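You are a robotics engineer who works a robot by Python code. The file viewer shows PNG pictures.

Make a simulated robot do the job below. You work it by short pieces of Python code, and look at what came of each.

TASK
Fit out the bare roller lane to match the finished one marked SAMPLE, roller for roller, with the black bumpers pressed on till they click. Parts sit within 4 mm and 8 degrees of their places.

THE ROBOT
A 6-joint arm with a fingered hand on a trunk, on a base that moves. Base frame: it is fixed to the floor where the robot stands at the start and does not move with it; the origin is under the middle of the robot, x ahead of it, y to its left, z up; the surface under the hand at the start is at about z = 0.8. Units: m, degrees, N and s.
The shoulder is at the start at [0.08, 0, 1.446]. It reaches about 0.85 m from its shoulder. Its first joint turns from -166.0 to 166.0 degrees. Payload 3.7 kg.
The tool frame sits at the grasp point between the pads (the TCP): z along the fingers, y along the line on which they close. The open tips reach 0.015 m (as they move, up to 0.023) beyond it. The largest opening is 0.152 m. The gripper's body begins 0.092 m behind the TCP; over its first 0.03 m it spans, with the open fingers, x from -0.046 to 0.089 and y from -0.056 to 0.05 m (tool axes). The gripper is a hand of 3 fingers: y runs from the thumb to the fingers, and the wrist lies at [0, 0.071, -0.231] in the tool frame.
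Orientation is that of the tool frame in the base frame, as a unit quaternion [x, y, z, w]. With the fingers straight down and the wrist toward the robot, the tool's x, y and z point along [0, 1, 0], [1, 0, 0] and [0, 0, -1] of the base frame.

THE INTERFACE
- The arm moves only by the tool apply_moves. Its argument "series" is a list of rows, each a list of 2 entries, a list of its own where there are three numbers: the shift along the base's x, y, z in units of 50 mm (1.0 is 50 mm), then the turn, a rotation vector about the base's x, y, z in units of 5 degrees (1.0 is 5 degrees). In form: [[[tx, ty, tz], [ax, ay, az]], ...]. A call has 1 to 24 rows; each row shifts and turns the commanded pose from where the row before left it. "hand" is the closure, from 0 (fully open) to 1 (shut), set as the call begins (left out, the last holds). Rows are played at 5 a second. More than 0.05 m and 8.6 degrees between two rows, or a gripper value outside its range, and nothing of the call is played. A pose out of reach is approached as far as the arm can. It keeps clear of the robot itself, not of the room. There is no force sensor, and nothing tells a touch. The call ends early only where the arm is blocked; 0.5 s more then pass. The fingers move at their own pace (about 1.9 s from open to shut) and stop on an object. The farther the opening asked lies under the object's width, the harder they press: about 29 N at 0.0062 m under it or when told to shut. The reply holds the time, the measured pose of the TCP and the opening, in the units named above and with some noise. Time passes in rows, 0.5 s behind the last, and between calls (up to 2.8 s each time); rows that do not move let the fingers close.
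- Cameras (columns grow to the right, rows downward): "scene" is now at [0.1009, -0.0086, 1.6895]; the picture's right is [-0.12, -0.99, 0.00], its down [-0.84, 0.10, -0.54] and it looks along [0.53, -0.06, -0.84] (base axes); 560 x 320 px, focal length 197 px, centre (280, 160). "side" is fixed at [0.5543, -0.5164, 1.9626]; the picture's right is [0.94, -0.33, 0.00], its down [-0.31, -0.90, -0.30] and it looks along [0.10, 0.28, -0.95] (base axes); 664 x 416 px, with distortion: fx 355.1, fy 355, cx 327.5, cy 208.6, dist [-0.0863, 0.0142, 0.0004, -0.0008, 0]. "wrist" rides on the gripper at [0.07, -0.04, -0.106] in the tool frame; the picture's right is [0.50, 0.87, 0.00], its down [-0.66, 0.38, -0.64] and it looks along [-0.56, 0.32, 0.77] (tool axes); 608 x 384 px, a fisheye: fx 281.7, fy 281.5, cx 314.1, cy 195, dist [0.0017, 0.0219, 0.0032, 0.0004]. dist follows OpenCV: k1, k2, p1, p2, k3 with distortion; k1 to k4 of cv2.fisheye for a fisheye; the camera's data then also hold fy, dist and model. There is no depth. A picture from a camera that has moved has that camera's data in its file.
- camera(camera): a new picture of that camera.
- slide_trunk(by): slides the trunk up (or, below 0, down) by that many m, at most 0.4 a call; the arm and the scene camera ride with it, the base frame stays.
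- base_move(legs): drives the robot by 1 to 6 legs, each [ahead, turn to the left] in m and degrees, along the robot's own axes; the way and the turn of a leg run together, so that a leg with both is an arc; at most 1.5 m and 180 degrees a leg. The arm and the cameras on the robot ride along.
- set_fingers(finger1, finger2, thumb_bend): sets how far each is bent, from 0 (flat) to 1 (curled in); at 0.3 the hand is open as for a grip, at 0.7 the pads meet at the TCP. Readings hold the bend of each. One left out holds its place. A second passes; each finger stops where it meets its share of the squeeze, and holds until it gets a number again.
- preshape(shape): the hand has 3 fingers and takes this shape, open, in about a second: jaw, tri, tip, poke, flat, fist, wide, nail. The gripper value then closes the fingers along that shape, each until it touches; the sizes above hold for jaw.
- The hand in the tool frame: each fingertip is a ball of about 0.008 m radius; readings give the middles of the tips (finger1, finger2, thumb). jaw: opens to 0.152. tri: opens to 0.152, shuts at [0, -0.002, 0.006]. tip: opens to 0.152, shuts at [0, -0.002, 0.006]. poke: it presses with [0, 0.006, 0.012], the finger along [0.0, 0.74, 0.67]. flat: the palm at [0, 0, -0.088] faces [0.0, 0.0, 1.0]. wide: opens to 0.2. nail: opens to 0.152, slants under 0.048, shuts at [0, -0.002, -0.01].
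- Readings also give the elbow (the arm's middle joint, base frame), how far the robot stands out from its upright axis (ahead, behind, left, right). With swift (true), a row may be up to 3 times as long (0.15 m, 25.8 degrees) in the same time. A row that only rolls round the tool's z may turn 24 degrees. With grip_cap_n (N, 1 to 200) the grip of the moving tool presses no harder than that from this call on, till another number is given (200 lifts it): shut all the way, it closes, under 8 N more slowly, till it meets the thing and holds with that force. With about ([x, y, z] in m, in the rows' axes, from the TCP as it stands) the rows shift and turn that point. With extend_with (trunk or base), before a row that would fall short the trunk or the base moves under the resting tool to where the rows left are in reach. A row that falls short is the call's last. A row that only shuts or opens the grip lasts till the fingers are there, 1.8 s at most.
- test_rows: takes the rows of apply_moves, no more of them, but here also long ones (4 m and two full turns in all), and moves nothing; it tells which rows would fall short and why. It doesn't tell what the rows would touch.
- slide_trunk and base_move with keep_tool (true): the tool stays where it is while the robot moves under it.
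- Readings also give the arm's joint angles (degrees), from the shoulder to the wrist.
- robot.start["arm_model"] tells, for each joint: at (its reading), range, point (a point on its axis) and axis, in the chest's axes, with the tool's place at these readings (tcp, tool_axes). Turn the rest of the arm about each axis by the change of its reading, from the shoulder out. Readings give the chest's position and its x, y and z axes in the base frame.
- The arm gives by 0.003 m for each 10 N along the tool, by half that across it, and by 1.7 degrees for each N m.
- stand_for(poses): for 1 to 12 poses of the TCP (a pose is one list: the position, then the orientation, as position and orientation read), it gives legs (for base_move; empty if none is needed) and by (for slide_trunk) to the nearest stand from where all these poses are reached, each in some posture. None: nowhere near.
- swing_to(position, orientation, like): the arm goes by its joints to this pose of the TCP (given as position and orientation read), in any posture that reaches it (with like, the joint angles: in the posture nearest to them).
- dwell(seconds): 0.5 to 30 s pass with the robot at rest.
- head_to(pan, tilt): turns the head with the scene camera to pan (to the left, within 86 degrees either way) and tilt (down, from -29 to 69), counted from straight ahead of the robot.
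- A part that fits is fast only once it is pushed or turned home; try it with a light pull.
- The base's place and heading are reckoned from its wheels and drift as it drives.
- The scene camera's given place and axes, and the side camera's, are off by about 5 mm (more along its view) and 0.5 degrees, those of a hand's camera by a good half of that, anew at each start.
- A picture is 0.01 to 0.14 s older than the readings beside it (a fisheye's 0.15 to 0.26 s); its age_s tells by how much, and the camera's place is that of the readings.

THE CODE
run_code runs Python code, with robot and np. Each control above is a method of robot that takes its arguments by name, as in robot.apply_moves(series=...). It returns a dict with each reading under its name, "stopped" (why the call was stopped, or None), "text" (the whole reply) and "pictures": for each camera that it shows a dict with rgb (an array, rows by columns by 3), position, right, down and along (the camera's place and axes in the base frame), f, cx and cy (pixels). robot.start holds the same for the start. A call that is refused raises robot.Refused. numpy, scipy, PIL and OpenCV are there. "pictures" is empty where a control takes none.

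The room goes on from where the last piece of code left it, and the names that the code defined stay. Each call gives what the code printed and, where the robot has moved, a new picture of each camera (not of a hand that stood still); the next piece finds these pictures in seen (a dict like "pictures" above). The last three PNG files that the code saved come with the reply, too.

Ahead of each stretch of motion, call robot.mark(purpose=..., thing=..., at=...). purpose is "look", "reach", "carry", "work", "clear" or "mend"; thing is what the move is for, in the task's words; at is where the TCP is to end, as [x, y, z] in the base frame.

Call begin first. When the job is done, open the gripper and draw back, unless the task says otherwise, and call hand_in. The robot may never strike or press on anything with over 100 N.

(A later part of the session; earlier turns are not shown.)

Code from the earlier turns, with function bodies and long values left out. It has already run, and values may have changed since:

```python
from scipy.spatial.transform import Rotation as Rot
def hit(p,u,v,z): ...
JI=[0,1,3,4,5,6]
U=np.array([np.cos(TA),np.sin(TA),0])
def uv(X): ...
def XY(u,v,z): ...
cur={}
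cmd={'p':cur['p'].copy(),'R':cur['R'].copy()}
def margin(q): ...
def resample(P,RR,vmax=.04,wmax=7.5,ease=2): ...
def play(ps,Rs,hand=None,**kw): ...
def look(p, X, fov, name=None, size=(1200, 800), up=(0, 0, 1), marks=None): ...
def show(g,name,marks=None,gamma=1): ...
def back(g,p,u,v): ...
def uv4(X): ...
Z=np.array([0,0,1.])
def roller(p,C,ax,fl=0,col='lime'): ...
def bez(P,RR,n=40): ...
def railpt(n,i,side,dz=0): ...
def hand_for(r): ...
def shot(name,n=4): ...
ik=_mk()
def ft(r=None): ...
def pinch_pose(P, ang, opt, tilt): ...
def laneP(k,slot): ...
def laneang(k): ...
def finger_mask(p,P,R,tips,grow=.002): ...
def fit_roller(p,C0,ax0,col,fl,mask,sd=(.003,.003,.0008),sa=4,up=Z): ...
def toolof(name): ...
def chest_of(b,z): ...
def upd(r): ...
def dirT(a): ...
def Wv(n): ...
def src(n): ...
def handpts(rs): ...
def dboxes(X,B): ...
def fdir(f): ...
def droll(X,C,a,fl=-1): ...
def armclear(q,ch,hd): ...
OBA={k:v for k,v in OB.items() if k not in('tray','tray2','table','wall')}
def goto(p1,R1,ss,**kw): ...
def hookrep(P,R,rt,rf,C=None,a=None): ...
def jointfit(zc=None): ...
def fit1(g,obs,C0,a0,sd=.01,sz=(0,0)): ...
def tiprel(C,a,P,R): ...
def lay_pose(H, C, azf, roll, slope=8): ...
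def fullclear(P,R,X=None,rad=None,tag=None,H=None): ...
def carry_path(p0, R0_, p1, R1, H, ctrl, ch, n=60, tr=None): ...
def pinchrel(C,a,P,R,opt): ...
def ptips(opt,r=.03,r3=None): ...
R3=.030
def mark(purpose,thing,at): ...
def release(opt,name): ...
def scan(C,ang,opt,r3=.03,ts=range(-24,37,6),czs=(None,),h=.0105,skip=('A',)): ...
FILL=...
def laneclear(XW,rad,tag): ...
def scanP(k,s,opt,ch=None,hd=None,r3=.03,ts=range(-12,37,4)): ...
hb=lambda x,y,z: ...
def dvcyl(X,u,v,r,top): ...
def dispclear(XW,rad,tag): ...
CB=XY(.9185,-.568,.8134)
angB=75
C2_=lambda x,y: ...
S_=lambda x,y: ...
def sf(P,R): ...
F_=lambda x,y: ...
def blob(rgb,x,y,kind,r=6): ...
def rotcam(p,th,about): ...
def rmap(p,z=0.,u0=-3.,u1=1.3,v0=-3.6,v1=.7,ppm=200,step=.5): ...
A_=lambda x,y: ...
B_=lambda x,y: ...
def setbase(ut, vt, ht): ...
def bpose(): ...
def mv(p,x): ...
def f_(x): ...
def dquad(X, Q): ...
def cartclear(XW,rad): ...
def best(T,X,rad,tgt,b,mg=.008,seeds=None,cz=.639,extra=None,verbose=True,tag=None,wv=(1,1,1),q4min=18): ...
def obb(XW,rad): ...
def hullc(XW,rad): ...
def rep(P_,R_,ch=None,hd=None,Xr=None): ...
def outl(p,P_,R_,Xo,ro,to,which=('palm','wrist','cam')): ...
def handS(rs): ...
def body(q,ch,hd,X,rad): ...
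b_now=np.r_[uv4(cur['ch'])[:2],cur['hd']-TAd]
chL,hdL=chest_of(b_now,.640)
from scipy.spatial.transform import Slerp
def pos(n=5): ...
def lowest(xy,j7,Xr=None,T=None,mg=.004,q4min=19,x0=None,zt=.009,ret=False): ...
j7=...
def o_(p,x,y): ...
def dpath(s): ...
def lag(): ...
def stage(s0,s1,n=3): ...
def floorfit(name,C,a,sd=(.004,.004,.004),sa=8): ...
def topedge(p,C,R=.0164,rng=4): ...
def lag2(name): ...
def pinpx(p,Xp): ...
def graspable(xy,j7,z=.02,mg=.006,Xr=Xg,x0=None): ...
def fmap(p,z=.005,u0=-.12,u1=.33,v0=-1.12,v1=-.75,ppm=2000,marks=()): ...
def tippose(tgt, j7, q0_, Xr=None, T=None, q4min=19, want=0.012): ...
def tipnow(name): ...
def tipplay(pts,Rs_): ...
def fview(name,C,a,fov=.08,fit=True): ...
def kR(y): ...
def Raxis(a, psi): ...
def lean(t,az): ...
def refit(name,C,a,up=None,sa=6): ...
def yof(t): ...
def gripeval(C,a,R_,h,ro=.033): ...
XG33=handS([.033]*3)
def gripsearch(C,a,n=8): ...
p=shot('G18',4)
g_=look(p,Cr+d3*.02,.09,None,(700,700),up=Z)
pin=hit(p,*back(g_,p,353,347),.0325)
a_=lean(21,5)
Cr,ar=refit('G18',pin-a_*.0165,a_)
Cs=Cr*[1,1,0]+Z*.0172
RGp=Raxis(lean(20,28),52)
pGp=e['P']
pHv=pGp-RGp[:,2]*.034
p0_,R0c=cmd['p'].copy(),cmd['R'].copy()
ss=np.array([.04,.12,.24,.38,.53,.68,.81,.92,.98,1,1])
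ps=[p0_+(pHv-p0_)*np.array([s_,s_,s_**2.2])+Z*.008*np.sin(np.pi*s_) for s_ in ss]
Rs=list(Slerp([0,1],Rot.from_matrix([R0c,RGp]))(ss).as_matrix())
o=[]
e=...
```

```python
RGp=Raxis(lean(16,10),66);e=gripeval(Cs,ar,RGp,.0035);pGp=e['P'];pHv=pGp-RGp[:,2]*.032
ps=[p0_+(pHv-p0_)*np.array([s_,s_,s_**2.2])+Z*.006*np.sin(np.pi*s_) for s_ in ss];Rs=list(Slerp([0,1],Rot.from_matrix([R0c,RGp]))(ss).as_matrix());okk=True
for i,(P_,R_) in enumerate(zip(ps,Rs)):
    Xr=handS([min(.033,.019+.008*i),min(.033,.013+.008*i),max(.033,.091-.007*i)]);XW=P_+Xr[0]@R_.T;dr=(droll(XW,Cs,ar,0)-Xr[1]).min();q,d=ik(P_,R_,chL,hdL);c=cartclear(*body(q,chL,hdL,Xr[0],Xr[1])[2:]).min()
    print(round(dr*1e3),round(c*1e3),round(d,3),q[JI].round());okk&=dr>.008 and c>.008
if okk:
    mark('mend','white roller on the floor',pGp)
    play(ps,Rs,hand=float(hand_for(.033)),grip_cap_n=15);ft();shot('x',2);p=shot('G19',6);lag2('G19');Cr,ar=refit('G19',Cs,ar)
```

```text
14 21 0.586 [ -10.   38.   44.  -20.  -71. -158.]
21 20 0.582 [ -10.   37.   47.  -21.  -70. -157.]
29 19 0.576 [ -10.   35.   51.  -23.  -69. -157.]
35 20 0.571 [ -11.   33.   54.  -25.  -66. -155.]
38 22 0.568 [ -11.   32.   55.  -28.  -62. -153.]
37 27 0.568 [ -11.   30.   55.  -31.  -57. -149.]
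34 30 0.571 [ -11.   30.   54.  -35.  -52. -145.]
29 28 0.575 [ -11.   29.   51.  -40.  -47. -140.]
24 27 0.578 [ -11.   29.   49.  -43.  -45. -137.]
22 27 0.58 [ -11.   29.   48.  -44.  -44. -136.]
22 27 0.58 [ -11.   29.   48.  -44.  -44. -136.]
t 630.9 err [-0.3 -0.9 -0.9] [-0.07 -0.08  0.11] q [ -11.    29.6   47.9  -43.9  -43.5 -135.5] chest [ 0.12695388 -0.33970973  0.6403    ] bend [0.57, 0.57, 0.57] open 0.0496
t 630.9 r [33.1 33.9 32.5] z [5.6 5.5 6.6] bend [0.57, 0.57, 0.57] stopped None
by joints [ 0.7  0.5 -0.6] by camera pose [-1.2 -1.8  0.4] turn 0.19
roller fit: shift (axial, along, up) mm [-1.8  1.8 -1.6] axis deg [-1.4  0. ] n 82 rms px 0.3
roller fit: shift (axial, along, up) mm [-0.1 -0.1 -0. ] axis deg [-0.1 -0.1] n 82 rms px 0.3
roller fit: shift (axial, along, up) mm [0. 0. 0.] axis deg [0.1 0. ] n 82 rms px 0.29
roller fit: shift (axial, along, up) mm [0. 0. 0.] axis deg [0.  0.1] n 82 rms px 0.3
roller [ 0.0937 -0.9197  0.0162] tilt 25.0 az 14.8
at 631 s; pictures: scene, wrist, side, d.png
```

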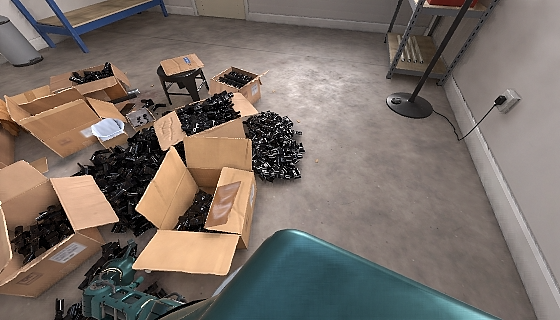

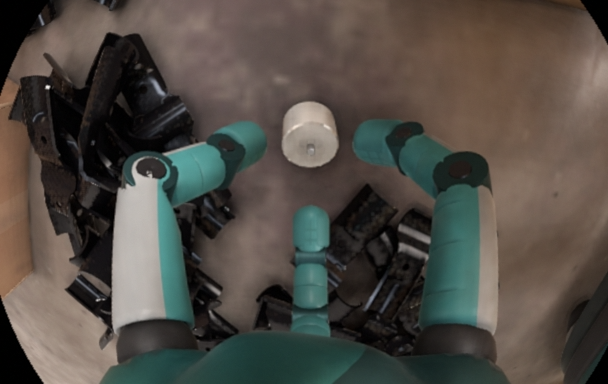

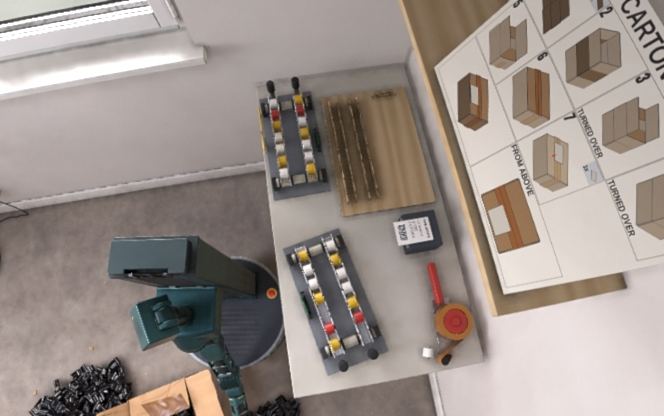

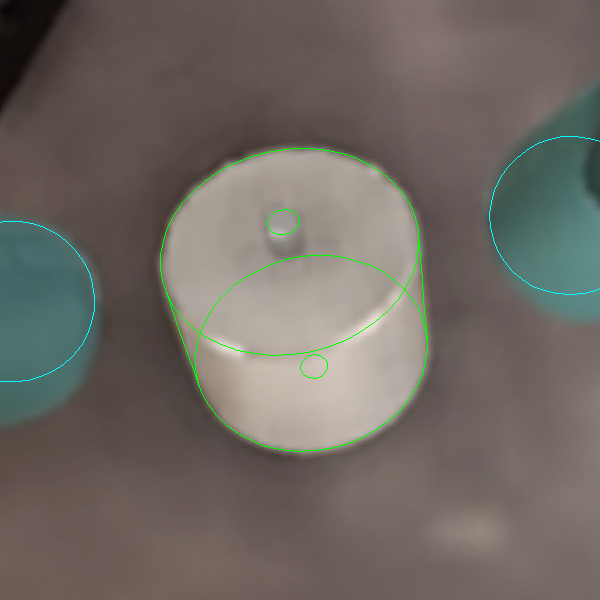

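```python
Cs=Cr-(toolof('G19')[0]-cmd['p']);Cs[2]=.017;print(uv4(Cs))
RGp=Raxis(lean(17,11),66);e=gripeval(Cs,ar,RGp,.0035);print({k:np.round(v,4) for k,v in e.items()});pGp=e['P']
goto(pGp,RGp,[.1,.3,.52,.72,.87,.96,1,1]);ft();print('lag',lag())
if lag()[0]<3:
    play([cmd['p']]*2,[cmd['R']]*2,hand=1.,grip_cap_n=15);ft();upd(robot.dwell(seconds=.5));ft();shot('x',2)
    p=shot('G20',4);Cr,ar=refit('G20',Cs,ar)
```

```text
[ 0.0948 -0.9178  0.017 ]
{'d': np.float64(0.6009), 'room': np.float64(0.0252), 'floor': np.float64(0.001), 'ax': array([0.0026, 0.007 , 0.001 ]), 'mis': np.float64(8.0662), 'q': array([ -10.3377,   34.9022,    0.    ,   29.9726,  -57.3083,  -34.8711,
       -119.9425]), 'P': array([-0.058 , -0.9205,  0.0283])}
t 632.6 err [-0.8 -2.   0.6] [ 0.01 -0.06 -0.09] q [ -10.2   36.    27.8  -58.5  -34.2 -118.4] chest [ 0.12695388 -0.33970973  0.6403    ] bend [0.57, 0.57, 0.57] open 0.05
t 632.6 r [33.1 33.9 32.5] z [5.6 5.5 6.6] bend [0.57, 0.57, 0.57] stopped None
lag (np.float64(2.272107383413002), 0.10286174362142032)
t 634.1 err [-0.9 -1.5  0.3] [-0.01 -0.16  0.03] q [ -10.2   35.9   27.8  -58.4  -34.2 -118.5] chest [ 0.12695388 -0.33970973  0.6403    ] bend [0.63, 0.63, 0.62] open 0.0304
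t 634.1 r [21.8 22.3 21.6] z [6.3 6.2 4. ] bend [0.63, 0.63, 0.62] stopped None
t 634.6 r [21.8 22.3 21.6] z [6.3 6.2 4. ] bend [0.63, 0.63, 0.62] stopped None
roller fit: shift (axial, along, up) mm [ 0.8  1.1 -1.5] axis deg [ 1.1 -1.8] n 31 rms px 0.19
roller fit: shift (axial, along, up) mm [0.1 0.  0. ] axis deg [ 0.4 -0.1] n 31 rms px 0.2
roller fit: shift (axial, along, up) mm [0.1 0.  0. ] axis deg [ 0.1 -0. ] n 31 rms px 0.19
roller fit: shift (axial, along, up) mm [ 0.  0. -0.] axis deg [0.5 0.2] n 31 rms px 0.2
roller [ 0.0945 -0.9195  0.0183] tilt 23.0 az 10.4
at 635 s; pictures: scene, wrist, side, d.png
```

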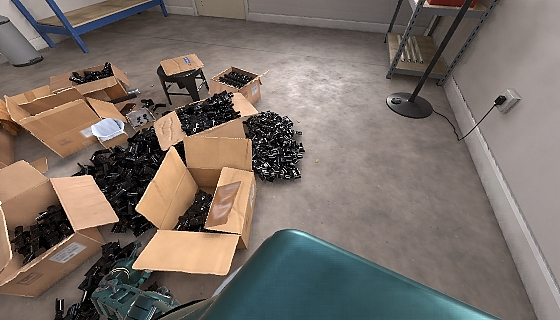

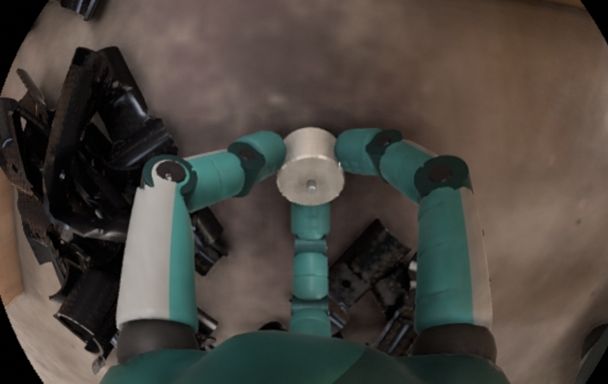

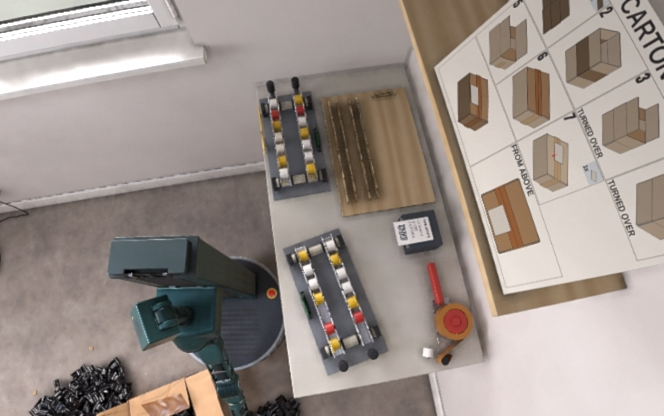

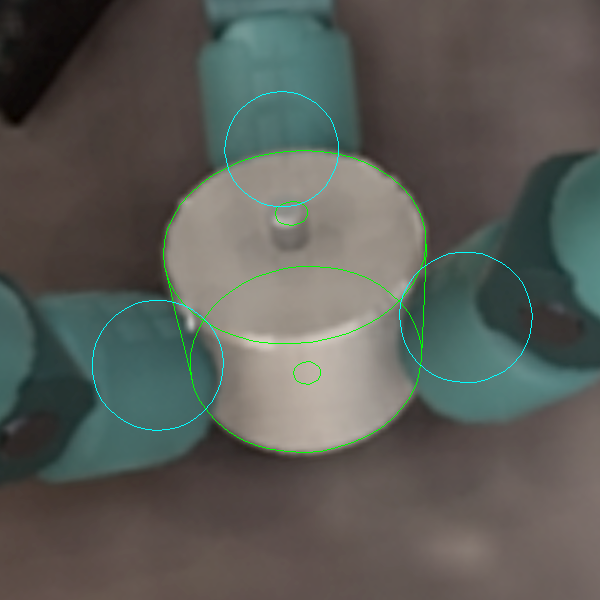

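```python
P_=toolof('G20');HC=(P_[1].T@(Cr-P_[0]),P_[1].T@ar);print('in hand',(HC[0]*1e3).round(1),HC[1].round(3))
XG22=handS([.022]*3);p0_,R0c=cmd['p'].copy(),cmd['R'].copy()
R1_=Raxis(lean(8,20),76);p1_=XY(.15,-.915,.12)
Pp,Rr=bez([p0_,p0_-R0c[:,2]*.04,p1_-Z*.03,p1_],[R0c,R0c,R1_,R1_],30);ps,Rs=resample(Pp,Rr,vmax=.014,wmax=3)
for a_,b_ in zip(ps,Rs): rep(a_,b_,Xr=XG22)
for dz in(.05,.1,.15,.2): rep(p1_+Z*dz,R1_,chest_of(b_now,.64+dz)[0],Xr=XG22)
```

```text
in hand [ 0.1  0.7 11.7] [-0.086  0.055 -0.995]
[ 0.1   -0.917  0.032] thumb [ 0.065 -1.     0.042] d 0.5983 [ -10.   34.   33.  -55.  -36. -123.] carton 25 wrist hull 11 obb 10
[ 0.104 -0.916  0.041] thumb [ 0.07  -1.     0.051] d 0.5912 [ -11.   31.   40.  -50.  -39. -129.] carton 26 wrist hull 8 obb 10
[ 0.11  -0.916  0.053] thumb [ 0.078 -1.     0.062] d 0.5821 [ -11.   30.   47.  -44.  -42. -135.] carton 27 wrist hull 4 obb 11
[ 0.118 -0.915  0.063] thumb [ 0.087 -1.001  0.071] d 0.5733 [ -11.   28.   52.  -39.  -44. -141.] carton 29 wrist hull 13 obb 13
[ 0.126 -0.915  0.074] thumb [ 0.097 -1.001  0.08 ] d 0.5648 [ -11.   27.   57.  -34.  -46. -146.] carton 33 wrist hull 16 obb 15
[ 0.134 -0.915  0.084] thumb [ 0.107 -1.002  0.089] d 0.5567 [ -11.   26.   61.  -30.  -48. -151.] carton 33 palm hull 16 obb 17
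[ 0.141 -0.915  0.095] thumb [ 0.117 -1.003  0.098] d 0.5489 [ -11.   26.   65.  -25.  -51. -155.] carton 33 palm hull 21 obb 20
[ 0.147 -0.915  0.106] thumb [ 0.125 -1.003  0.109] d 0.5412 [ -11.   26.   68.  -22.  -53. -158.] carton 31 palm hull 21 obb 21
[ 0.15  -0.915  0.116] thumb [ 0.128 -1.003  0.118] d 0.5352 [ -11.   26.   70.  -21.  -55. -160.] carton 32 palm hull 22 obb 22
[ 0.15  -0.915  0.12 ] thumb [ 0.128 -1.003  0.122] d 0.5330 [ -11.   26.   71.  -20.  -56. -160.] carton 32 palm hull 22 obb 22
[ 0.15  -0.915  0.17 ] thumb [ 0.128 -1.003  0.172] d 0.5330 [ -11.   26.   71.  -20.  -56. -160.] carton 22 f1 hull 22 obb 22
[ 0.15  -0.915  0.22 ] thumb [ 0.128 -1.003  0.222] d 0.5330 [ -11.   26.   71.  -20.  -56. -160.] carton 37 f1 hull 24 obb 22
[ 0.15  -0.915  0.27 ] thumb [ 0.128 -1.003  0.272] d 0.5330 [ -11.   26.   71.  -20.  -56. -160.] carton 65 f1 hull 41 obb 22
[ 0.15  -0.915  0.32 ] thumb [ 0.128 -1.003  0.322] d 0.5330 [ -11.   26.   71.  -20.  -56. -160.] carton 103 f1 hull 72 obb 26
at 635 s; pictures: none, as the robot has not moved
```

```python
mark('mend','white roller from the floor',p1_+Z*.9)
play(ps,Rs);ft();shot('x',2)
def held(name,H):
    shot(name,4);p=Wv(name);P=toolof(name);m=finger_mask(p,*P,cur['r']['fingertips']);C,a=P[0]+P[1]@H[0],P[1]@H[1]
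    if abs(a[2])>.995: a=a+U*.01
    for it in range(3): C,a,e=fit_roller(p,C,a,'W',0,m,sd=(.002,.002,.002),sa=4,up=P[1][:,0])
    H=(P[1].T@(C-P[0]),P[1].T@a);print('in hand',(H[0]*1e3).round(1),H[1].round(3));g_=look(p,C,.07,None,(500,500),up=-P[1][:,2]);show(g_,'d.png',roller(g_,C,a,0),.8);return H
HC1=held('G21',HC)
```

```text
t 637.0 err [-0.7 -0.5  0.1] [-0.04 -0.15 -0.03] q [ -11.    25.6   71.   -20.   -56.  -160.4] chest [ 0.12695388 -0.33970973  0.6403    ] bend [0.63, 0.63, 0.62] open 0.0302
t 637.0 r [21.8 20.9 21.6] z [6.3 5.6 4. ] bend [0.63, 0.63, 0.62] stopped None
roller fit: shift (axial, along, up) mm [ 0.  -0.2 -0. ] axis deg [-2.5  1. ] n 31 rms px 0.29
roller fit: shift (axial, along, up) mm [0.1 0.1 0. ] axis deg [-0.5  0.1] n 31 rms px 0.22
roller fit: shift (axial, along, up) mm [ 0.  -0.1  0. ] axis deg [ 0.2 -0.3] n 30 rms px 0.23
in hand [ 0.1  0.9 11.5] [-0.073  0.105 -0.992]
at 637 s; pictures: scene, wrist, side, d.png
```

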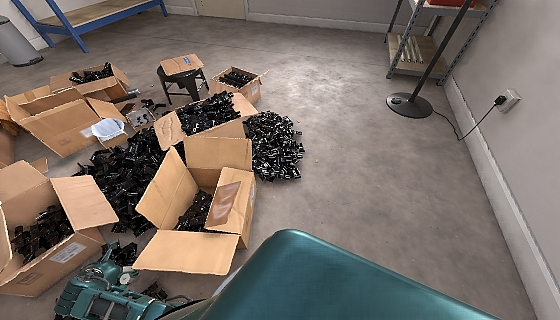

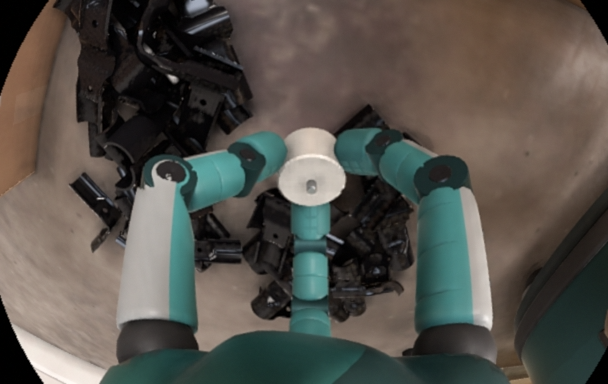

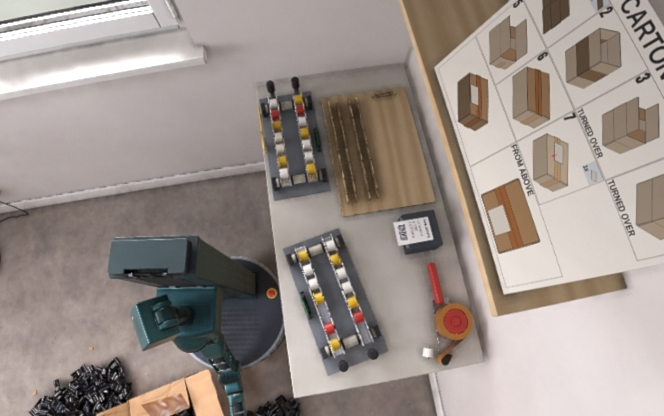

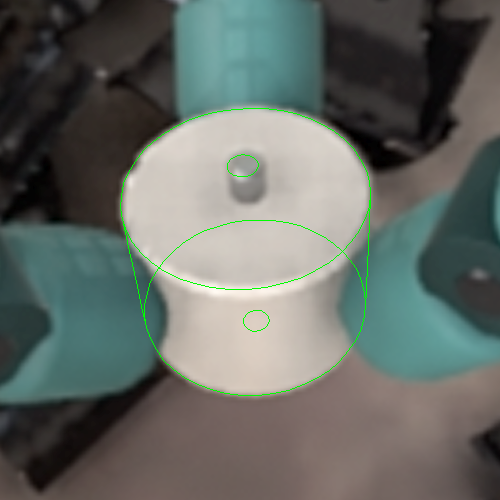

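```python
print(FILL,uv4(CB),angB,R3)
def okpose(p_,R_,ch,hd,up=.04):
    q,d=ik(p_,R_,ch,hd);q2,d2=ik(p_+Z*up,R_,ch,hd)
    return q is not None and q2 is not None and max(d,d2)<.602 and min(margin(q),margin(q2))>2 and armclear(q,ch,hd)[0]>.008,q,d
XB=handpts([.0105,.03,.03])
for b in((.2245,-.315,0),(.2245,-.27,0),(.2245,-.27,-15),(.222,-.30,-25),(.2245,-.29,-10)):
    print('stand',b)
    for cz in(1.20,1.24,1.28,1.32,1.36):
        ch,hd=chest_of(b,cz);oB=[]
        for t in(34,36,38,40,42):
            p_,R_=pinch_pose(CB+Z*.011,angB,'e',t);ok,q,d=okpose(p_,R_,ch,hd)
            if ok: oB.append(t)
        print('  ',cz,'B',oB,'far1',[x[0] for x in scanP(1,1,'e',ch,hd,ts=range(0,45,4))],'near3',{o_:[x[0] for x in scanP(-1,3,o_,ch,hd,ts=range(0,45,4))] for o_ in 'efab' if scanP(-1,3,o_,ch,hd,ts=range(0,45,4))})
```

```text
{(-1, 1): 'Y', (-1, 2): 'R', (-1, 4): 'Y', (-1, 5): 'W', (-1, 6): 'W', (-1, 7): 'Y', (1, 2): 'R', (1, 3): 'Y', (1, 5): 'W', (1, 6): 'Y', (1, 7): 'W', (1, 4): 'W'} [ 0.9185 -0.568   0.8134] 75 0.03
stand (0.2245, -0.315, 0)
   1.2 B [36, 38, 40, 42] far1 [] near3 {'b': [28, 32, 36, 40, 44]}
   1.24 B [40, 42] far1 [40, 44] near3 {'b': [24, 28, 32, 36, 40, 44]}
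   1.28 B [] far1 [28, 32, 36, 40, 44] near3 {'e': [40, 44], 'b': [20, 24, 28, 32, 36, 40, 44]}
   1.32 B [] far1 [28, 32, 36, 40, 44] near3 {'e': [24, 28, 32, 36, 40, 44], 'b': [20, 24, 28, 32, 36, 40, 44]}
   1.36 B [] far1 [28, 32, 36, 40, 44] near3 {'e': [20, 24, 28, 32, 36, 40, 44], 'b': [20, 24, 28, 32, 36, 40, 44]}
stand (0.2245, -0.27, 0)
   1.2 B [] far1 [] near3 {'b': [24, 28, 32, 36, 40, 44]}
   1.24 B [] far1 [36, 40, 44] near3 {'b': [20, 24, 28, 32, 36, 40, 44]}
   1.28 B [] far1 [28, 32, 36, 40, 44] near3 {'e': [40, 44], 'b': [20, 24, 28, 32, 36, 40, 44]}
   1.32 B [] far1 [28, 32, 36, 40, 44] near3 {'e': [24, 28, 32, 36, 40, 44], 'b': [20, 24, 28, 32, 36, 40, 44]}
   1.36 B [] far1 [28, 32, 36, 40, 44] near3 {'e': [20, 24, 28, 32, 36, 40, 44], 'b': [20, 24, 28, 32, 36, 40, 44]}
stand (0.2245, -0.27, -15)
   1.2 B [40, 42] far1 [] near3 {'b': [28, 32, 36, 40, 44]}
   1.24 B [] far1 [36, 40, 44] near3 {'b': [24, 28, 32, 36, 40, 44]}
   1.28 B [] far1 [28, 32, 36, 40, 44] near3 {'e': [40, 44], 'b': [20, 24, 28, 32, 36, 40, 44]}
   1.32 B [] far1 [28, 32, 36, 40, 44] near3 {'e': [24, 28, 32, 36, 40, 44], 'b': [20, 24, 28, 32, 36, 40, 44]}
   1.36 B [] far1 [28, 32, 36, 40, 44] near3 {'e': [20, 24, 28, 32, 36, 40, 44], 'b': [20, 24, 28, 32, 36, 40, 44]}
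stand (0.222, -0.3, -25)
   1.2 B [36, 38, 40, 42] far1 [] near3 {'b': [28, 32, 36, 40, 44]}
   1.24 B [40, 42] far1 [36, 40, 44] near3 {'b': [28, 32, 36, 40, 44]}
   1.28 B [] far1 [28, 32, 36, 40, 44] near3 {'e': [40, 44], 'b': [24, 28, 32, 36, 40, 44]}
   1.32 B [] far1 [28, 32, 36, 40, 44] near3 {'e': [20, 24, 28, 32, 36, 40, 44], 'f': [24, 28, 32, 36], 'b': [20, 24, 28, 32, 36, 40, 44]}
   1.36 B [] far1 [28, 32, 36, 40, 44] near3 {'e': [20, 24, 28, 32, 36, 40, 44], 'b': [20, 24, 28, 32, 36, 40, 44]}
stand (0.2245, -0.29, -10)
   1.2 B [38, 40, 42] far1 [] near3 {'b': [28, 32, 36, 40, 44]}
   1.24 B [42] far1 [40, 44] near3 {'b': [24, 28, 32, 36, 40, 44]}
   1.28 B [] far1 [28, 32, 36, 40, 44] near3 {'e': [40, 44], 'b': [20, 24, 28, 32, 36, 40, 44]}
   1.32 B [] far1 [28, 32, 36, 40, 44] near3 {'e': [24, 28, 32, 36, 40, 44], 'b': [20, 24, 28, 32, 36, 40, 44]}
   1.36 B [] far1 [28, 32, 36, 40, 44] near3 {'e': [20, 24, 28, 32, 36, 40, 44], 'b': [20, 24, 28, 32, 36, 40, 44]}
at 637 s; pictures: none, as the robot has not moved
```

```python
bS=(.222,-.30,-25)
OBA['lanebase']=(.56,.70,-.20,-.148,.79,.807)
def lay3(H,xy,az,slope,top,roll=0,gap_=.001):
    # the roller's free end points to az and down by slope; its lower rim stands gap_ over the table
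    s_=np.radians(slope);dn=dirT(az)*np.cos(s_)-Z*np.sin(s_);up=Z-dn*dn[2];up/=np.linalg.norm(up);up=Rot.from_rotvec(dn*np.radians(roll)).apply(up)
    a=-H[1];w=fdir(top)-a*(a@fdir(top));w/=np.linalg.norm(w);R=np.c_[dn,up,np.cross(dn,up)]@np.c_[a,w,np.cross(a,w)].T
    C=xy*[1,1,0]+Z*(.797+gap_+.0164*np.cos(s_)+.01175*np.sin(s_));return C-R@H[0],R,C
def boxclear(XW,rad_,tg,skip=()):
    B={k:v for k,v in OBA.items() if k not in skip};D_=dboxes(XW,list(B.values()))-rad_[:,None];i,j=np.unravel_index(D_.argmin(),D_.shape);return round(float(D_.min()*1e3),1),str(tg[i]),list(B)[j]
XG30=handS([.030]*3)
for cz in(1.24,1.32):
  ch,hd=chest_of(bS,cz)
  for uu in(.58,.64,.70):
    for az in(0,15,30):
      for top in('th','f1'):
        for sl in(28,):
            P_,R_,C_=lay3(HC1,XY(uu,-.08,0),az,sl,top);q,d=ik(P_,R_,ch,hd)
            if q is None or margin(q)<2: continue
            print(cz,uu,az,top,sl,'d %.3f'%d,q[JI].round(),boxclear(P_+XG22[0]@R_.T,XG22[1],XG22[2]),boxclear(P_+XG30[0]@R_.T,XG30[1],XG30[2]),boxclear(P_+XG22[0]@R_.T,XG22[1],XG22[2],('table',)),round(armclear(q,ch,hd)[0],3))
```

```text
1.24 0.58 0 th 28 d 0.420 [-104.  -10.  107.  -94.  -75.  -93.] (7.0, 'f1', 'table') (3.4, 'f1', 'table') (26.2, 'f1', 'lane8') 0.133
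1.24 0.58 0 f1 28 d 0.363 [-94.  -8. 121. -23. -72. 114.] (4.3, 'th', 'table') (0.4, 'th', 'table') (9.7, 'th', 'sampleB') 0.148
1.24 0.58 15 th 28 d 0.391 [-96. -19. 114. -94. -53. -90.] (7.0, 'f1', 'table') (3.4, 'f1', 'table') (12.9, 'f1', 'lane8') 0.123
1.24 0.58 15 f1 28 d 0.338 [-85. -15. 127.  -6. -65.  92.] (4.3, 'th', 'table') (0.4, 'th', 'table') (23.1, 'f2', 'lane8') 0.131
1.24 0.58 30 th 28 d 0.375 [-79. -26. 118. -99. -21. -80.] (-3.9, 'f1', 'lane8') (-7.1, 'f1', 'lane8') (-3.9, 'f1', 'lane8') 0.1
1.24 0.58 30 f1 28 d 0.327 [-70. -19. 130.  18. -67.  61.] (4.3, 'th', 'table') (0.4, 'th', 'table') (9.2, 'f2', 'lane8') 0.106
1.24 0.64 0 th 28 d 0.431 [-91.  -7. 104. -93. -62. -93.] (3.5, 'cam', 'lane8') (3.4, 'f1', 'table') (3.5, 'cam', 'lane8') 0.086
1.24 0.64 0 f1 28 d 0.382 [-82.  -4. 117. -15. -68. 103.] (3.6, 'cam', 'sample2') (0.4, 'th', 'table') (3.6, 'cam', 'sample2') 0.095
1.24 0.64 15 th 28 d 0.404 [-81. -15. 111. -92. -37. -90.] (-12.6, 'palm', 'lane8') (-12.6, 'palm', 'lane8') (-12.6, 'palm', 'lane8') 0.078
1.24 0.64 15 f1 28 d 0.360 [-72.  -9. 122.   5. -66.  79.] (4.3, 'th', 'table') (0.4, 'th', 'table') (6.6, 'f2', 'lane8') 0.078
1.24 0.64 30 th 28 d 0.393 [-64. -18. 114. -96.  -6. -82.] (-30.6, 'palm', 'lane8') (-30.6, 'palm', 'lane8') (-30.6, 'palm', 'lane8') 0.061
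1.24 0.64 30 f1 28 d 0.354 [-60. -11. 123.  25. -73.  52.] (-11.2, 'palm', 'lane8') (-11.2, 'palm', 'lane8') (-11.2, 'palm', 'lane8') 0.056
1.24 0.7 0 th 28 d 0.450 [-80.  -2.  99. -92. -51. -92.] (3.5, 'cam', 'lane8') (3.4, 'f1', 'table') (3.5, 'cam', 'lane8') 0.053
1.24 0.7 0 f1 28 d 0.408 [-73.   2. 110.  -8. -66.  94.] (3.6, 'cam', 'sample2') (0.4, 'th', 'table') (3.6, 'cam', 'sample2') 0.05
1.24 0.7 15 th 28 d 0.426 [-69.  -8. 105. -89. -26. -92.] (-16.5, 'wrist', 'lane8') (-16.5, 'wrist', 'lane8') (-16.5, 'wrist', 'lane8') 0.037
1.24 0.7 15 f1 28 d 0.391 [-63.  -2. 115.  12. -67.  69.] (2.4, 'wrist', 'lane8') (0.4, 'th', 'table') (2.4, 'wrist', 'lane8') 0.034
1.24 0.7 30 th 28 d 0.419 [-55. -10. 107.  73.  -3. 109.] (-32.8, 'palm', 'lane8') (-32.8, 'palm', 'lane8') (-32.8, 'palm', 'lane8') 0.009
1.24 0.7 30 f1 28 d 0.389 [-52.  -2. 115.  30. -76.  46.] (-27.6, 'wrist', 'lane8') (-27.6, 'wrist', 'lane8') (-27.6, 'wrist', 'lane8') 0.022
1.32 0.58 0 th 28 d 0.488 [-104.   -8.   87.  -99.  -77.  -75.] (7.0, 'f1', 'table') (3.4, 'f1', 'table') (26.2, 'f1', 'lane8') 0.133
1.32 0.58 0 f1 28 d 0.427 [-94. -10. 105. -27. -56. 123.] (4.3, 'th', 'table') (0.4, 'th', 'table') (9.7, 'th', 'sampleB') 0.148
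1.32 0.58 15 th 28 d 0.463 [ -96.  -17.   95. -106.  -56.  -69.] (7.0, 'f1', 'table') (3.4, 'f1', 'table') (12.9, 'f1', 'lane8') 0.123
1.32 0.58 15 f1 28 d 0.405 [-85. -17. 111.  -7. -47.  94.] (4.3, 'th', 'table') (0.4, 'th', 'table') (23.1, 'f2', 'lane8') 0.131
1.32 0.58 30 th 28 d 0.450 [ -79.  -23.   99. -133.  -28.  -43.] (-3.9, 'f1', 'lane8') (-7.1, 'f1', 'lane8') (-3.9, 'f1', 'lane8') 0.1
1.32 0.58 30 f1 28 d 0.396 [-70. -20. 113.  22. -51.  54.] (4.3, 'th', 'table') (0.4, 'th', 'table') (9.2, 'f2', 'lane8') 0.106
1.32 0.64 0 th 28 d 0.497 [ -91.   -5.   84. -102.  -64.  -73.] (3.5, 'cam', 'lane8') (3.4, 'f1', 'table') (3.5, 'cam', 'lane8') 0.086
1.32 0.64 0 f1 28 d 0.443 [-82.  -5. 101. -18. -51. 109.] (3.6, 'cam', 'sample2') (0.4, 'th', 'table') (3.6, 'cam', 'sample2') 0.095
1.32 0.64 15 th 28 d 0.475 [ -81.  -12.   91. -113.  -41.  -63.] (-12.6, 'palm', 'lane8') (-12.6, 'palm', 'lane8') (-12.6, 'palm', 'lane8') 0.078
1.32 0.64 15 f1 28 d 0.424 [-72. -11. 106.   6. -48.  77.] (4.3, 'th', 'table') (0.4, 'th', 'table') (6.6, 'f2', 'lane8') 0.078
1.32 0.64 30 th 28 d 0.465 [ -64.  -16.   94. -162.  -19.  -16.] (-30.6, 'palm', 'lane8') (-30.6, 'palm', 'lane8') (-30.6, 'palm', 'lane8') 0.061
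1.32 0.64 30 f1 28 d 0.419 [-60. -12. 107.  29. -57.  43.] (-11.2, 'palm', 'lane8') (-11.2, 'palm', 'lane8') (-11.2, 'palm', 'lane8') 0.056
1.32 0.7 0 th 28 d 0.514 [ -80.    1.   79. -106.  -54.  -70.] (3.5, 'cam', 'lane8') (3.4, 'f1', 'table') (3.5, 'cam', 'lane8') 0.053
1.32 0.7 0 f1 28 d 0.466 [-73.   1.  94.  -9. -49.  97.] (3.6, 'cam', 'sample2') (0.4, 'th', 'table') (3.6, 'cam', 'sample2') 0.05
1.32 0.7 15 th 28 d 0.493 [ -69.   -6.   86. -121.  -31.  -55.] (-16.5, 'wrist', 'lane8') (-16.5, 'wrist', 'lane8') (-16.5, 'wrist', 'lane8') 0.037
1.32 0.7 15 f1 28 d 0.450 [-63.  -3.  99.  14. -50.  65.] (2.4, 'wrist', 'lane8') (0.4, 'th', 'table') (2.4, 'wrist', 'lane8') 0.034
1.32 0.7 30 f1 28 d 0.449 [-52.  -4.  99.  33. -61.  36.] (-27.6, 'wrist', 'lane8') (-27.6, 'wrist', 'lane8') (-27.6, 'wrist', 'lane8') 0.022
at 637 s; pictures: none, as the robot has not moved
```

```python
ch,hd=chest_of(bS,1.32);X30=handS([.03]*3)
print(uv4(railpt('qN',4,0)),uv4(railpt('qF',4,0)),laneang(-1))
for uu,vv in((.58,-.08),(.60,-.07),(.60,-.09),(.64,-.08),(.68,-.075)):
    print(uu,vv)
    for opt_ in 'efb':
      for an in(3,):
        o=[]
        for t in(12,18,24,30):
            p_,R_=pinch_pose(XY(uu,vv,.8134+.011),an,opt_,t);ok,q,d=okpose(p_,R_,ch,hd)
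            if ok: o.append((t,boxclear(p_+X30[0]@R_.T,X30[1],X30[2],('table',)),round(q[6])))
        print('   ',opt_,o)
for sl in(20,24,28):
    for az in(0,5):
        P_,R_,C_=lay3(HC1,XY(.60,-.078,0),az,sl,'th');q,d=ik(P_,R_,ch,hd)
        print(sl,az,q[JI].round(),boxclear(P_+XG22[0]@R_.T,XG22[1],XG22[2]),boxclear(P_+XG30[0]@R_.T,XG30[1],XG30[2]),boxclear(P_+XG30[0]@R_.T,XG30[1],XG30[2],('table',)))
p_,R_=pinch_pose(laneP(-1,3),laneang(-1),'e',26);print(ik(p_,R_,ch,hd)[0][JI].round(),uv(R_[:,2]))
```

```text
[ 0.579  -0.1838  0.8826] [ 0.6675 -0.166   0.8829] 11.094578751158172
0.58 -0.08
    e []
    f [(12, (8.7, 'cam', 'lane8'), -110), (18, (-1.9, 'cam', 'lane8'), -109), (24, (-13.4, 'cam', 'lane7'), -108), (30, (-25.8, 'cam', 'lane7'), -109)]
    b []
0.6 -0.07
    e []
    f [(12, (8.7, 'cam', 'lane8'), -110), (18, (-1.9, 'cam', 'lane8'), -109), (24, (-13.4, 'cam', 'lane8'), -109), (30, (-25.8, 'cam', 'lane8'), -109)]
    b []
0.6 -0.09
    e []
    f [(12, (8.7, 'cam', 'lane8'), -112), (18, (-1.9, 'cam', 'lane7'), -112), (24, (-13.4, 'cam', 'lane7'), -112), (30, (-25.8, 'cam', 'lane7'), -112)]
    b []
0.64 -0.08
    e []
    f [(12, (8.7, 'cam', 'lane8'), -114), (18, (-1.9, 'cam', 'lane8'), -113), (24, (-13.4, 'cam', 'lane7'), -113), (30, (-25.8, 'cam', 'lane7'), -114)]
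    b []
0.68 -0.075
    e []
    f [(12, (8.7, 'cam', 'lane8'), -115), (18, (-1.8, 'cam', 'lane8'), -115), (24, (-13.4, 'cam', 'lane7'), -115), (30, (-25.2, 'cam', 'lane7'), -116)]
    b []
20 0 [-101.   -5.   76. -109.  -79.  -66.] (5.2, 'f1', 'table') (1.4, 'f1', 'table') (15.5, 'f1', 'lane8')
20 5 [ -99.   -8.   79. -112.  -73.  -63.] (5.2, 'f1', 'table') (1.4, 'f1', 'table') (10.0, 'f1', 'lane8')
24 0 [-101.   -6.   81. -105.  -76.  -70.] (6.1, 'f1', 'table') (2.4, 'f1', 'table') (15.5, 'f1', 'lane8')
24 5 [ -99.   -9.   84. -107.  -69.  -68.] (6.1, 'f1', 'table') (2.4, 'f1', 'table') (9.9, 'f1', 'lane8')
28 0 [ -99.   -6.   86. -100.  -73.  -75.] (7.0, 'f1', 'table') (3.4, 'f1', 'table') (15.5, 'f1', 'lane8')
28 5 [ -97.  -10.   89. -102.  -66.  -73.] (7.0, 'f1', 'table') (3.4, 'f1', 'table') (9.6, 'f1', 'lane8')
[-21.  -0. 131.   6. -97. 130.] [ 0.084 -0.43  -0.899]
at 637 s; pictures: none, as the robot has not moved
```

```python
found=[]
for cz in(1.24,1.32):
  ch,hd=chest_of(bS,cz)
  for uu in np.arange(.55,.92,.02):
    for vv in np.arange(-.58,-.02,.02):
      Cx=XY(uu,vv,.8134)
      if boxclear(Cx[None],np.array([.0225]),np.array(['r']),('table',))[0]<12: continue
      for az in range(-90,121,10):
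        for top in('th','f1'):
            P_,R_,C_=lay3(HC1,Cx,az,27,top);c1=boxclear(P_+XG30[0]@R_.T,XG30[1],XG30[2],('table',))
            if c1[0]<6: continue
            ok,q,d=okpose(P_,R_,ch,hd)
            if not ok: continue
            bst=None
            for an in(az,az+180):
              for t in(8,14,20):
                cc=[]
                for dy in(-12,0,12):
                    p_,R2=pinch_pose(Cx+Z*.011,an+dy,'e',t);ok2,q2,d2=okpose(p_,R2,ch,hd)
                    if not ok2: cc.append(-99);break
                    cc.append(boxclear(p_+X30[0]@R2.T,X30[1],X30[2],('table',))[0])
                    if dy==0: j7=q2[6]
                if min(cc)>4 and (bst is None or min(cc)>bst[0]): bst=(min(cc),an,t,round(j7))
            if bst: found.append((min(c1[0],bst[0]),cz,round(uu,2),round(vv,2),az,top,c1[0],q[JI].round().tolist(),bst))
found.sort(reverse=True);print(len(found))
for x in found[:40]: print(x)
```

```text
303
(34.0, 1.24, np.float64(0.83), np.float64(-0.42), -80, 'f1', 34.0, [-38.0, 34.0, 61.0, -41.0, -68.0, 145.0], (34.4, -80, 20, -139))
(33.7, 1.32, np.float64(0.85), np.float64(-0.42), -70, 'f1', 39.6, [-37.0, 34.0, 42.0, -44.0, -48.0, 150.0], (33.7, -70, 8, -140))
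(33.7, 1.32, np.float64(0.85), np.float64(-0.44), -70, 'f1', 39.5, [-34.0, 33.0, 44.0, -43.0, -47.0, 147.0], (33.7, -70, 8, -142))
(33.7, 1.24, np.float64(0.85), np.float64(-0.42), -70, 'f1', 39.6, [-37.0, 31.0, 67.0, -35.0, -64.0, 134.0], (33.7, -70, 8, -148))
(33.7, 1.24, np.float64(0.85), np.float64(-0.44), -70, 'f1', 39.5, [-34.0, 30.0, 68.0, -34.0, -63.0, 131.0], (33.7, -70, 8, -150))
(32.9, 1.32, np.float64(0.85), np.float64(-0.46), -70, 'f1', 37.5, [-32.0, 32.0, 46.0, -41.0, -46.0, 143.0], (32.9, -70, 8, -144))
(32.9, 1.24, np.float64(0.85), np.float64(-0.46), -70, 'f1', 37.5, [-32.0, 29.0, 69.0, -32.0, -62.0, 129.0], (32.9, -70, 8, -152))
(31.3, 1.24, np.float64(0.85), np.float64(-0.44), -80, 'f1', 31.3, [-35.0, 38.0, 54.0, -41.0, -64.0, 145.0], (38.5, -80, 8, -140))
(31.3, 1.24, np.float64(0.85), np.float64(-0.46), -80, 'f1', 31.3, [-33.0, 37.0, 55.0, -40.0, -63.0, 143.0], (33.9, -80, 14, -140))
(31.3, 1.24, np.float64(0.85), np.float64(-0.48), -80, 'f1', 31.3, [-31.0, 36.0, 56.0, -39.0, -62.0, 140.0], (33.9, -80, 14, -141))
(30.9, 1.32, np.float64(0.85), np.float64(-0.48), -70, 'f1', 33.5, [-29.0, 32.0, 47.0, -39.0, -44.0, 140.0], (30.9, -70, 8, -146))
(30.9, 1.32, np.float64(0.83), np.float64(-0.4), -70, 'f1', 30.9, [-40.0, 30.0, 50.0, -43.0, -52.0, 149.0], (33.9, -70, 14, -140))
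(30.9, 1.24, np.float64(0.85), np.float64(-0.48), -70, 'f1', 33.5, [-29.0, 29.0, 70.0, -30.0, -61.0, 126.0], (30.9, -70, 8, -153))
(30.9, 1.24, np.float64(0.83), np.float64(-0.4), -70, 'f1', 30.9, [-40.0, 28.0, 72.0, -36.0, -67.0, 135.0], (40.9, -70, 20, -148))
(30.2, 1.24, np.float64(0.55), np.float64(-0.58), -50, 'th', 60.5, [15.0, -31.0, 120.0, -139.0, -10.0, -39.0], (30.2, -50, 8, 157))
(29.8, 1.24, np.float64(0.85), np.float64(-0.58), -80, 'f1', 31.3, [-19.0, 36.0, 56.0, -32.0, -55.0, 129.0], (29.8, -80, 8, -148))
(28.8, 1.24, np.float64(0.85), np.float64(-0.5), -70, 'f1', 32.7, [-27.0, 29.0, 70.0, -29.0, -60.0, 123.0], (28.8, -70, 14, -154))
(28.4, 1.32, np.float64(0.55), np.float64(-0.58), -50, 'f1', 28.4, [22.0, -25.0, 116.0, 32.0, -53.0, 38.0], (30.2, -50, 8, 154))
(28.4, 1.24, np.float64(0.55), np.float64(-0.58), -50, 'f1', 28.4, [22.0, -25.0, 133.0, 27.0, -68.0, 48.0], (30.2, -50, 8, 157))
(28.1, 1.32, np.float64(0.85), np.float64(-0.5), -70, 'f1', 32.7, [-27.0, 32.0, 48.0, -38.0, -43.0, 137.0], (28.1, -70, 8, -147))
(27.9, 1.24, np.float64(0.85), np.float64(-0.5), -80, 'f1', 31.3, [-28.0, 36.0, 57.0, -37.0, -61.0, 138.0], (27.9, -80, 8, -144))
(27.6, 1.32, np.float64(0.83), np.float64(-0.42), -70, 'f1', 29.2, [-37.0, 29.0, 52.0, -42.0, -51.0, 146.0], (27.6, -70, 14, -142))
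(25.8, 1.24, np.float64(0.85), np.float64(-0.52), -80, 'f1', 31.3, [-26.0, 36.0, 57.0, -36.0, -60.0, 136.0], (25.8, -80, 8, -145))
(25.8, 1.24, np.float64(0.85), np.float64(-0.54), -80, 'f1', 31.3, [-24.0, 36.0, 57.0, -35.0, -58.0, 134.0], (25.8, -80, 8, -147))
(25.8, 1.24, np.float64(0.85), np.float64(-0.56), -80, 'f1', 31.3, [-21.0, 36.0, 57.0, -34.0, -57.0, 132.0], (25.8, -80, 8, -148))
(25.5, 1.32, np.float64(0.83), np.float64(-0.44), -70, 'f1', 25.5, [-35.0, 28.0, 54.0, -40.0, -50.0, 143.0], (25.6, -70, 14, -143))
(25.2, 1.32, np.float64(0.85), np.float64(-0.4), -60, 'f1', 25.2, [-38.0, 26.0, 57.0, -36.0, -47.0, 135.0], (29.7, -60, 8, -150))
(25.2, 1.24, np.float64(0.83), np.float64(-0.44), -80, 'f1', 38.0, [-36.0, 33.0, 62.0, -40.0, -68.0, 143.0], (25.2, -80, 14, -142))
(25.2, 1.24, np.float64(0.83), np.float64(-0.44), -90, 'f1', 30.3, [-36.0, 42.0, 45.0, -45.0, -68.0, 157.0], (25.2, -90, 14, -132))
(24.5, 1.32, np.float64(0.85), np.float64(-0.4), -70, 'f1', 24.5, [-39.0, 36.0, 39.0, -46.0, -48.0, 153.0], (33.7, -70, 8, -138))
(24.5, 1.24, np.float64(0.85), np.float64(-0.4), -70, 'f1', 24.5, [-39.0, 32.0, 65.0, -37.0, -64.0, 136.0], (33.7, -70, 8, -146))
(24.2, 1.24, np.float64(0.83), np.float64(-0.4), -80, 'f1', 24.2, [-40.0, 35.0, 59.0, -42.0, -69.0, 148.0], (40.6, -80, 20, -137))
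(24.0, 1.32, np.float64(0.79), np.float64(-0.26), -70, 'f1', 24.0, [-58.0, 36.0, 39.0, -50.0, -61.0, 168.0], (26.4, -70, 20, -128))
(24.0, 1.24, np.float64(0.79), np.float64(-0.26), -70, 'f1', 24.0, [-58.0, 32.0, 65.0, -44.0, -76.0, 151.0], (26.4, -70, 20, -138))
(23.8, 1.32, np.float64(0.55), np.float64(-0.58), -40, 'th', 65.2, [35.0, -26.0, 100.0, 133.0, -33.0, 47.0], (23.8, -40, 8, 143))
(23.8, 1.32, np.float64(0.55), np.float64(-0.58), -40, 'f1', 49.0, [35.0, -23.0, 115.0, 43.0, -67.0, 18.0], (23.8, -40, 8, 143))
(23.8, 1.24, np.float64(0.55), np.float64(-0.58), -40, 'th', 65.2, [35.0, -30.0, 120.0, 108.0, -25.0, 76.0], (23.8, -40, 8, 148))
(23.8, 1.24, np.float64(0.55), np.float64(-0.58), -40, 'f1', 49.0, [35.0, -23.0, 132.0, 39.0, -81.0, 30.0], (23.8, -40, 8, 148))
(22.7, 1.32, np.float64(0.83), np.float64(-0.38), -70, 'f1', 22.7, [-42.0, 32.0, 48.0, -45.0, -53.0, 152.0], (35.2, -70, 14, -138))
(22.7, 1.24, np.float64(0.83), np.float64(-0.38), -70, 'f1', 22.7, [-42.0, 29.0, 70.0, -37.0, -68.0, 137.0], (42.2, -70, 20, -146))
at 637 s; pictures: none, as the robot has not moved
```

```python
def pinchopts(Cx,an,ch,hd,ts=(8,14,20,26,32),dys=(-12,0,12)):
    o=[]
    for t in ts:
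        cc=[]
        for dy in dys:
            p_,R2=pinch_pose(Cx+Z*.011,an+dy,'e',t);ok2,q2,d2=okpose(p_,R2,ch,hd)
            if not ok2: cc.append(-99);break
            cc.append(boxclear(p_+X30[0]@R2.T,X30[1],X30[2],('table',))[0])
            if dy==0: j7=q2[6];dd=d2
        if min(cc)>2 and j7>0: o.append((t,min(cc),round(j7),round(float(dd),3)))
    return o
f2_=[]
for cz in(1.20,1.24,1.28,1.32):
  ch,hd=chest_of(bS,cz)
  for uu in np.arange(.53,.92,.02):
    for vv in np.arange(-.54,-.02,.02):
      Cx=XY(uu,vv,.8134)
      if boxclear(Cx[None],np.array([.0225]),np.array(['r']),('table',))[0]<10: continue
      for az in range(-100,131,10):
        for top in('th','f1'):
            P_,R_,C_=lay3(HC1,Cx,az,27,top);c1=boxclear(P_+XG30[0]@R_.T,XG30[1],XG30[2],('table',))
            if c1[0]<6: continue
            ok,q,d=okpose(P_,R_,ch,hd)
            if not ok: continue
            for an in(az,az+180):
                o=pinchopts(Cx,an,ch,hd)
                if o: b_=max(o,key=lambda x:x[1]);f2_.append((min(c1[0],b_[1]),cz,round(float(uu),2),round(float(vv),2),az,top,c1[0],q[JI].round().tolist(),an,b_))
f2_.sort(reverse=True);print(len(f2_))
for cz in(1.20,1.24,1.28,1.32):
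    for x in [x for x in f2_ if x[1]==cz][:9]: print(x)
```

```text
268
(4.3, 1.2, 0.63, -0.06, 30, 'f1', 8.4, [-65.0, -8.0, 130.0, 21.0, -78.0, 60.0], 30, (8, 4.3, 160, 0.394))
(32.6, 1.24, 0.53, -0.54, -50, 'th', 72.1, [1.0, -38.0, 123.0, -121.0, -24.0, -58.0], -50, (8, 32.6, 159, 0.306))
(32.6, 1.24, 0.53, -0.54, -50, 'f1', 39.9, [15.0, -33.0, 137.0, 23.0, -62.0, 53.0], -50, (8, 32.6, 159, 0.306))
(26.4, 1.24, 0.53, -0.54, -40, 'th', 77.1, [33.0, -38.0, 123.0, 119.0, -25.0, 64.0], -40, (20, 26.4, 150, 0.309))
(26.4, 1.24, 0.53, -0.54, -40, 'f1', 60.6, [33.0, -31.0, 136.0, 39.0, -77.0, 28.0], -40, (20, 26.4, 150, 0.309))
(22.6, 1.24, 0.53, -0.54, -30, 'th', 80.3, [55.0, -33.0, 121.0, 100.0, -54.0, 85.0], -30, (26, 22.6, 141, 0.306))
(22.6, 1.24, 0.53, -0.54, -30, 'f1', 77.1, [46.0, -27.0, 134.0, 47.0, -93.0, 14.0], -30, (26, 22.6, 141, 0.306))
(20.1, 1.24, 0.53, -0.54, -20, 'th', 79.3, [64.0, -27.0, 118.0, 97.0, -72.0, 91.0], -20, (32, 20.1, 132, 0.3))
(17.1, 1.24, 0.53, -0.52, -30, 'th', 75.3, [52.0, -37.0, 122.0, 102.0, -52.0, 81.0], -30, (26, 17.1, 144, 0.299))
(17.1, 1.24, 0.53, -0.52, -30, 'f1', 74.1, [43.0, -31.0, 136.0, 46.0, -90.0, 14.0], -30, (26, 17.1, 144, 0.299))
(32.6, 1.28, 0.53, -0.54, -50, 'th', 72.1, [1.0, -36.0, 113.0, -133.0, -28.0, -44.0], -50, (8, 32.6, 158, 0.33))
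(32.6, 1.28, 0.53, -0.54, -50, 'f1', 39.9, [15.0, -33.0, 128.0, 25.0, -54.0, 48.0], -50, (8, 32.6, 158, 0.33))
(31.2, 1.28, 0.53, -0.54, -30, 'th', 80.3, [55.0, -32.0, 112.0, 106.0, -55.0, 75.0], -30, (8, 31.2, 139, 0.335))
(31.2, 1.28, 0.53, -0.54, -30, 'f1', 77.1, [46.0, -28.0, 126.0, 47.0, -87.0, 7.0], -30, (8, 31.2, 139, 0.335))
(31.1, 1.28, 0.53, -0.54, -40, 'th', 77.1, [33.0, -36.0, 113.0, 131.0, -29.0, 50.0], -40, (8, 31.1, 148, 0.332))
(31.1, 1.28, 0.53, -0.54, -40, 'f1', 60.6, [33.0, -32.0, 128.0, 41.0, -70.0, 22.0], -40, (8, 31.1, 148, 0.332))
(30.2, 1.28, 0.53, -0.54, -20, 'th', 79.3, [64.0, -25.0, 109.0, 100.0, -73.0, 83.0], -20, (8, 30.2, 130, 0.34))
(30.2, 1.28, 0.53, -0.54, -20, 'f1', 81.9, [53.0, -22.0, 123.0, 49.0, -101.0, -3.0], -20, (8, 30.2, 130, 0.34))
(27.6, 1.28, 0.53, -0.52, 20, 'th', 71.9, [62.0, -2.0, 89.0, 97.0, -110.0, 92.0], 20, (32, 27.6, 88, 0.302))
(34.8, 1.32, 0.53, -0.54, 20, 'th', 77.4, [62.0, 4.0, 74.0, 93.0, -111.0, 82.0], 20, (32, 34.8, 81, 0.341))
(31.2, 1.32, 0.53, -0.54, -30, 'th', 80.3, [55.0, -29.0, 101.0, 111.0, -58.0, 66.0], -30, (8, 31.2, 135, 0.362))
(31.2, 1.32, 0.53, -0.54, -30, 'f1', 77.1, [46.0, -27.0, 117.0, 47.0, -81.0, 1.0], -30, (8, 31.2, 135, 0.362))
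(31.1, 1.32, 0.53, -0.54, -40, 'th', 77.1, [33.0, -33.0, 103.0, 140.0, -35.0, 40.0], -40, (8, 31.1, 146, 0.359))
(31.1, 1.32, 0.53, -0.54, -40, 'f1', 60.6, [33.0, -31.0, 119.0, 43.0, -64.0, 16.0], -40, (8, 31.1, 146, 0.359))
(30.2, 1.32, 0.53, -0.54, -20, 'th', 79.3, [64.0, -23.0, 98.0, 102.0, -74.0, 74.0], -20, (8, 30.2, 126, 0.366))
(30.2, 1.32, 0.53, -0.54, -20, 'f1', 81.9, [53.0, -22.0, 114.0, 48.0, -96.0, -9.0], -20, (8, 30.2, 126, 0.366))
(28.2, 1.32, 0.53, -0.52, 20, 'th', 71.9, [62.0, 0.0, 78.0, 93.0, -111.0, 82.0], 20, (26, 28.2, 86, 0.34))
(27.7, 1.32, 0.53, -0.54, -10, 'th', 78.7, [66.0, -17.0, 94.0, 98.0, -86.0, 79.0], -10, (8, 27.7, 117, 0.372))
at 637 s; pictures: none, as the robot has not moved
```

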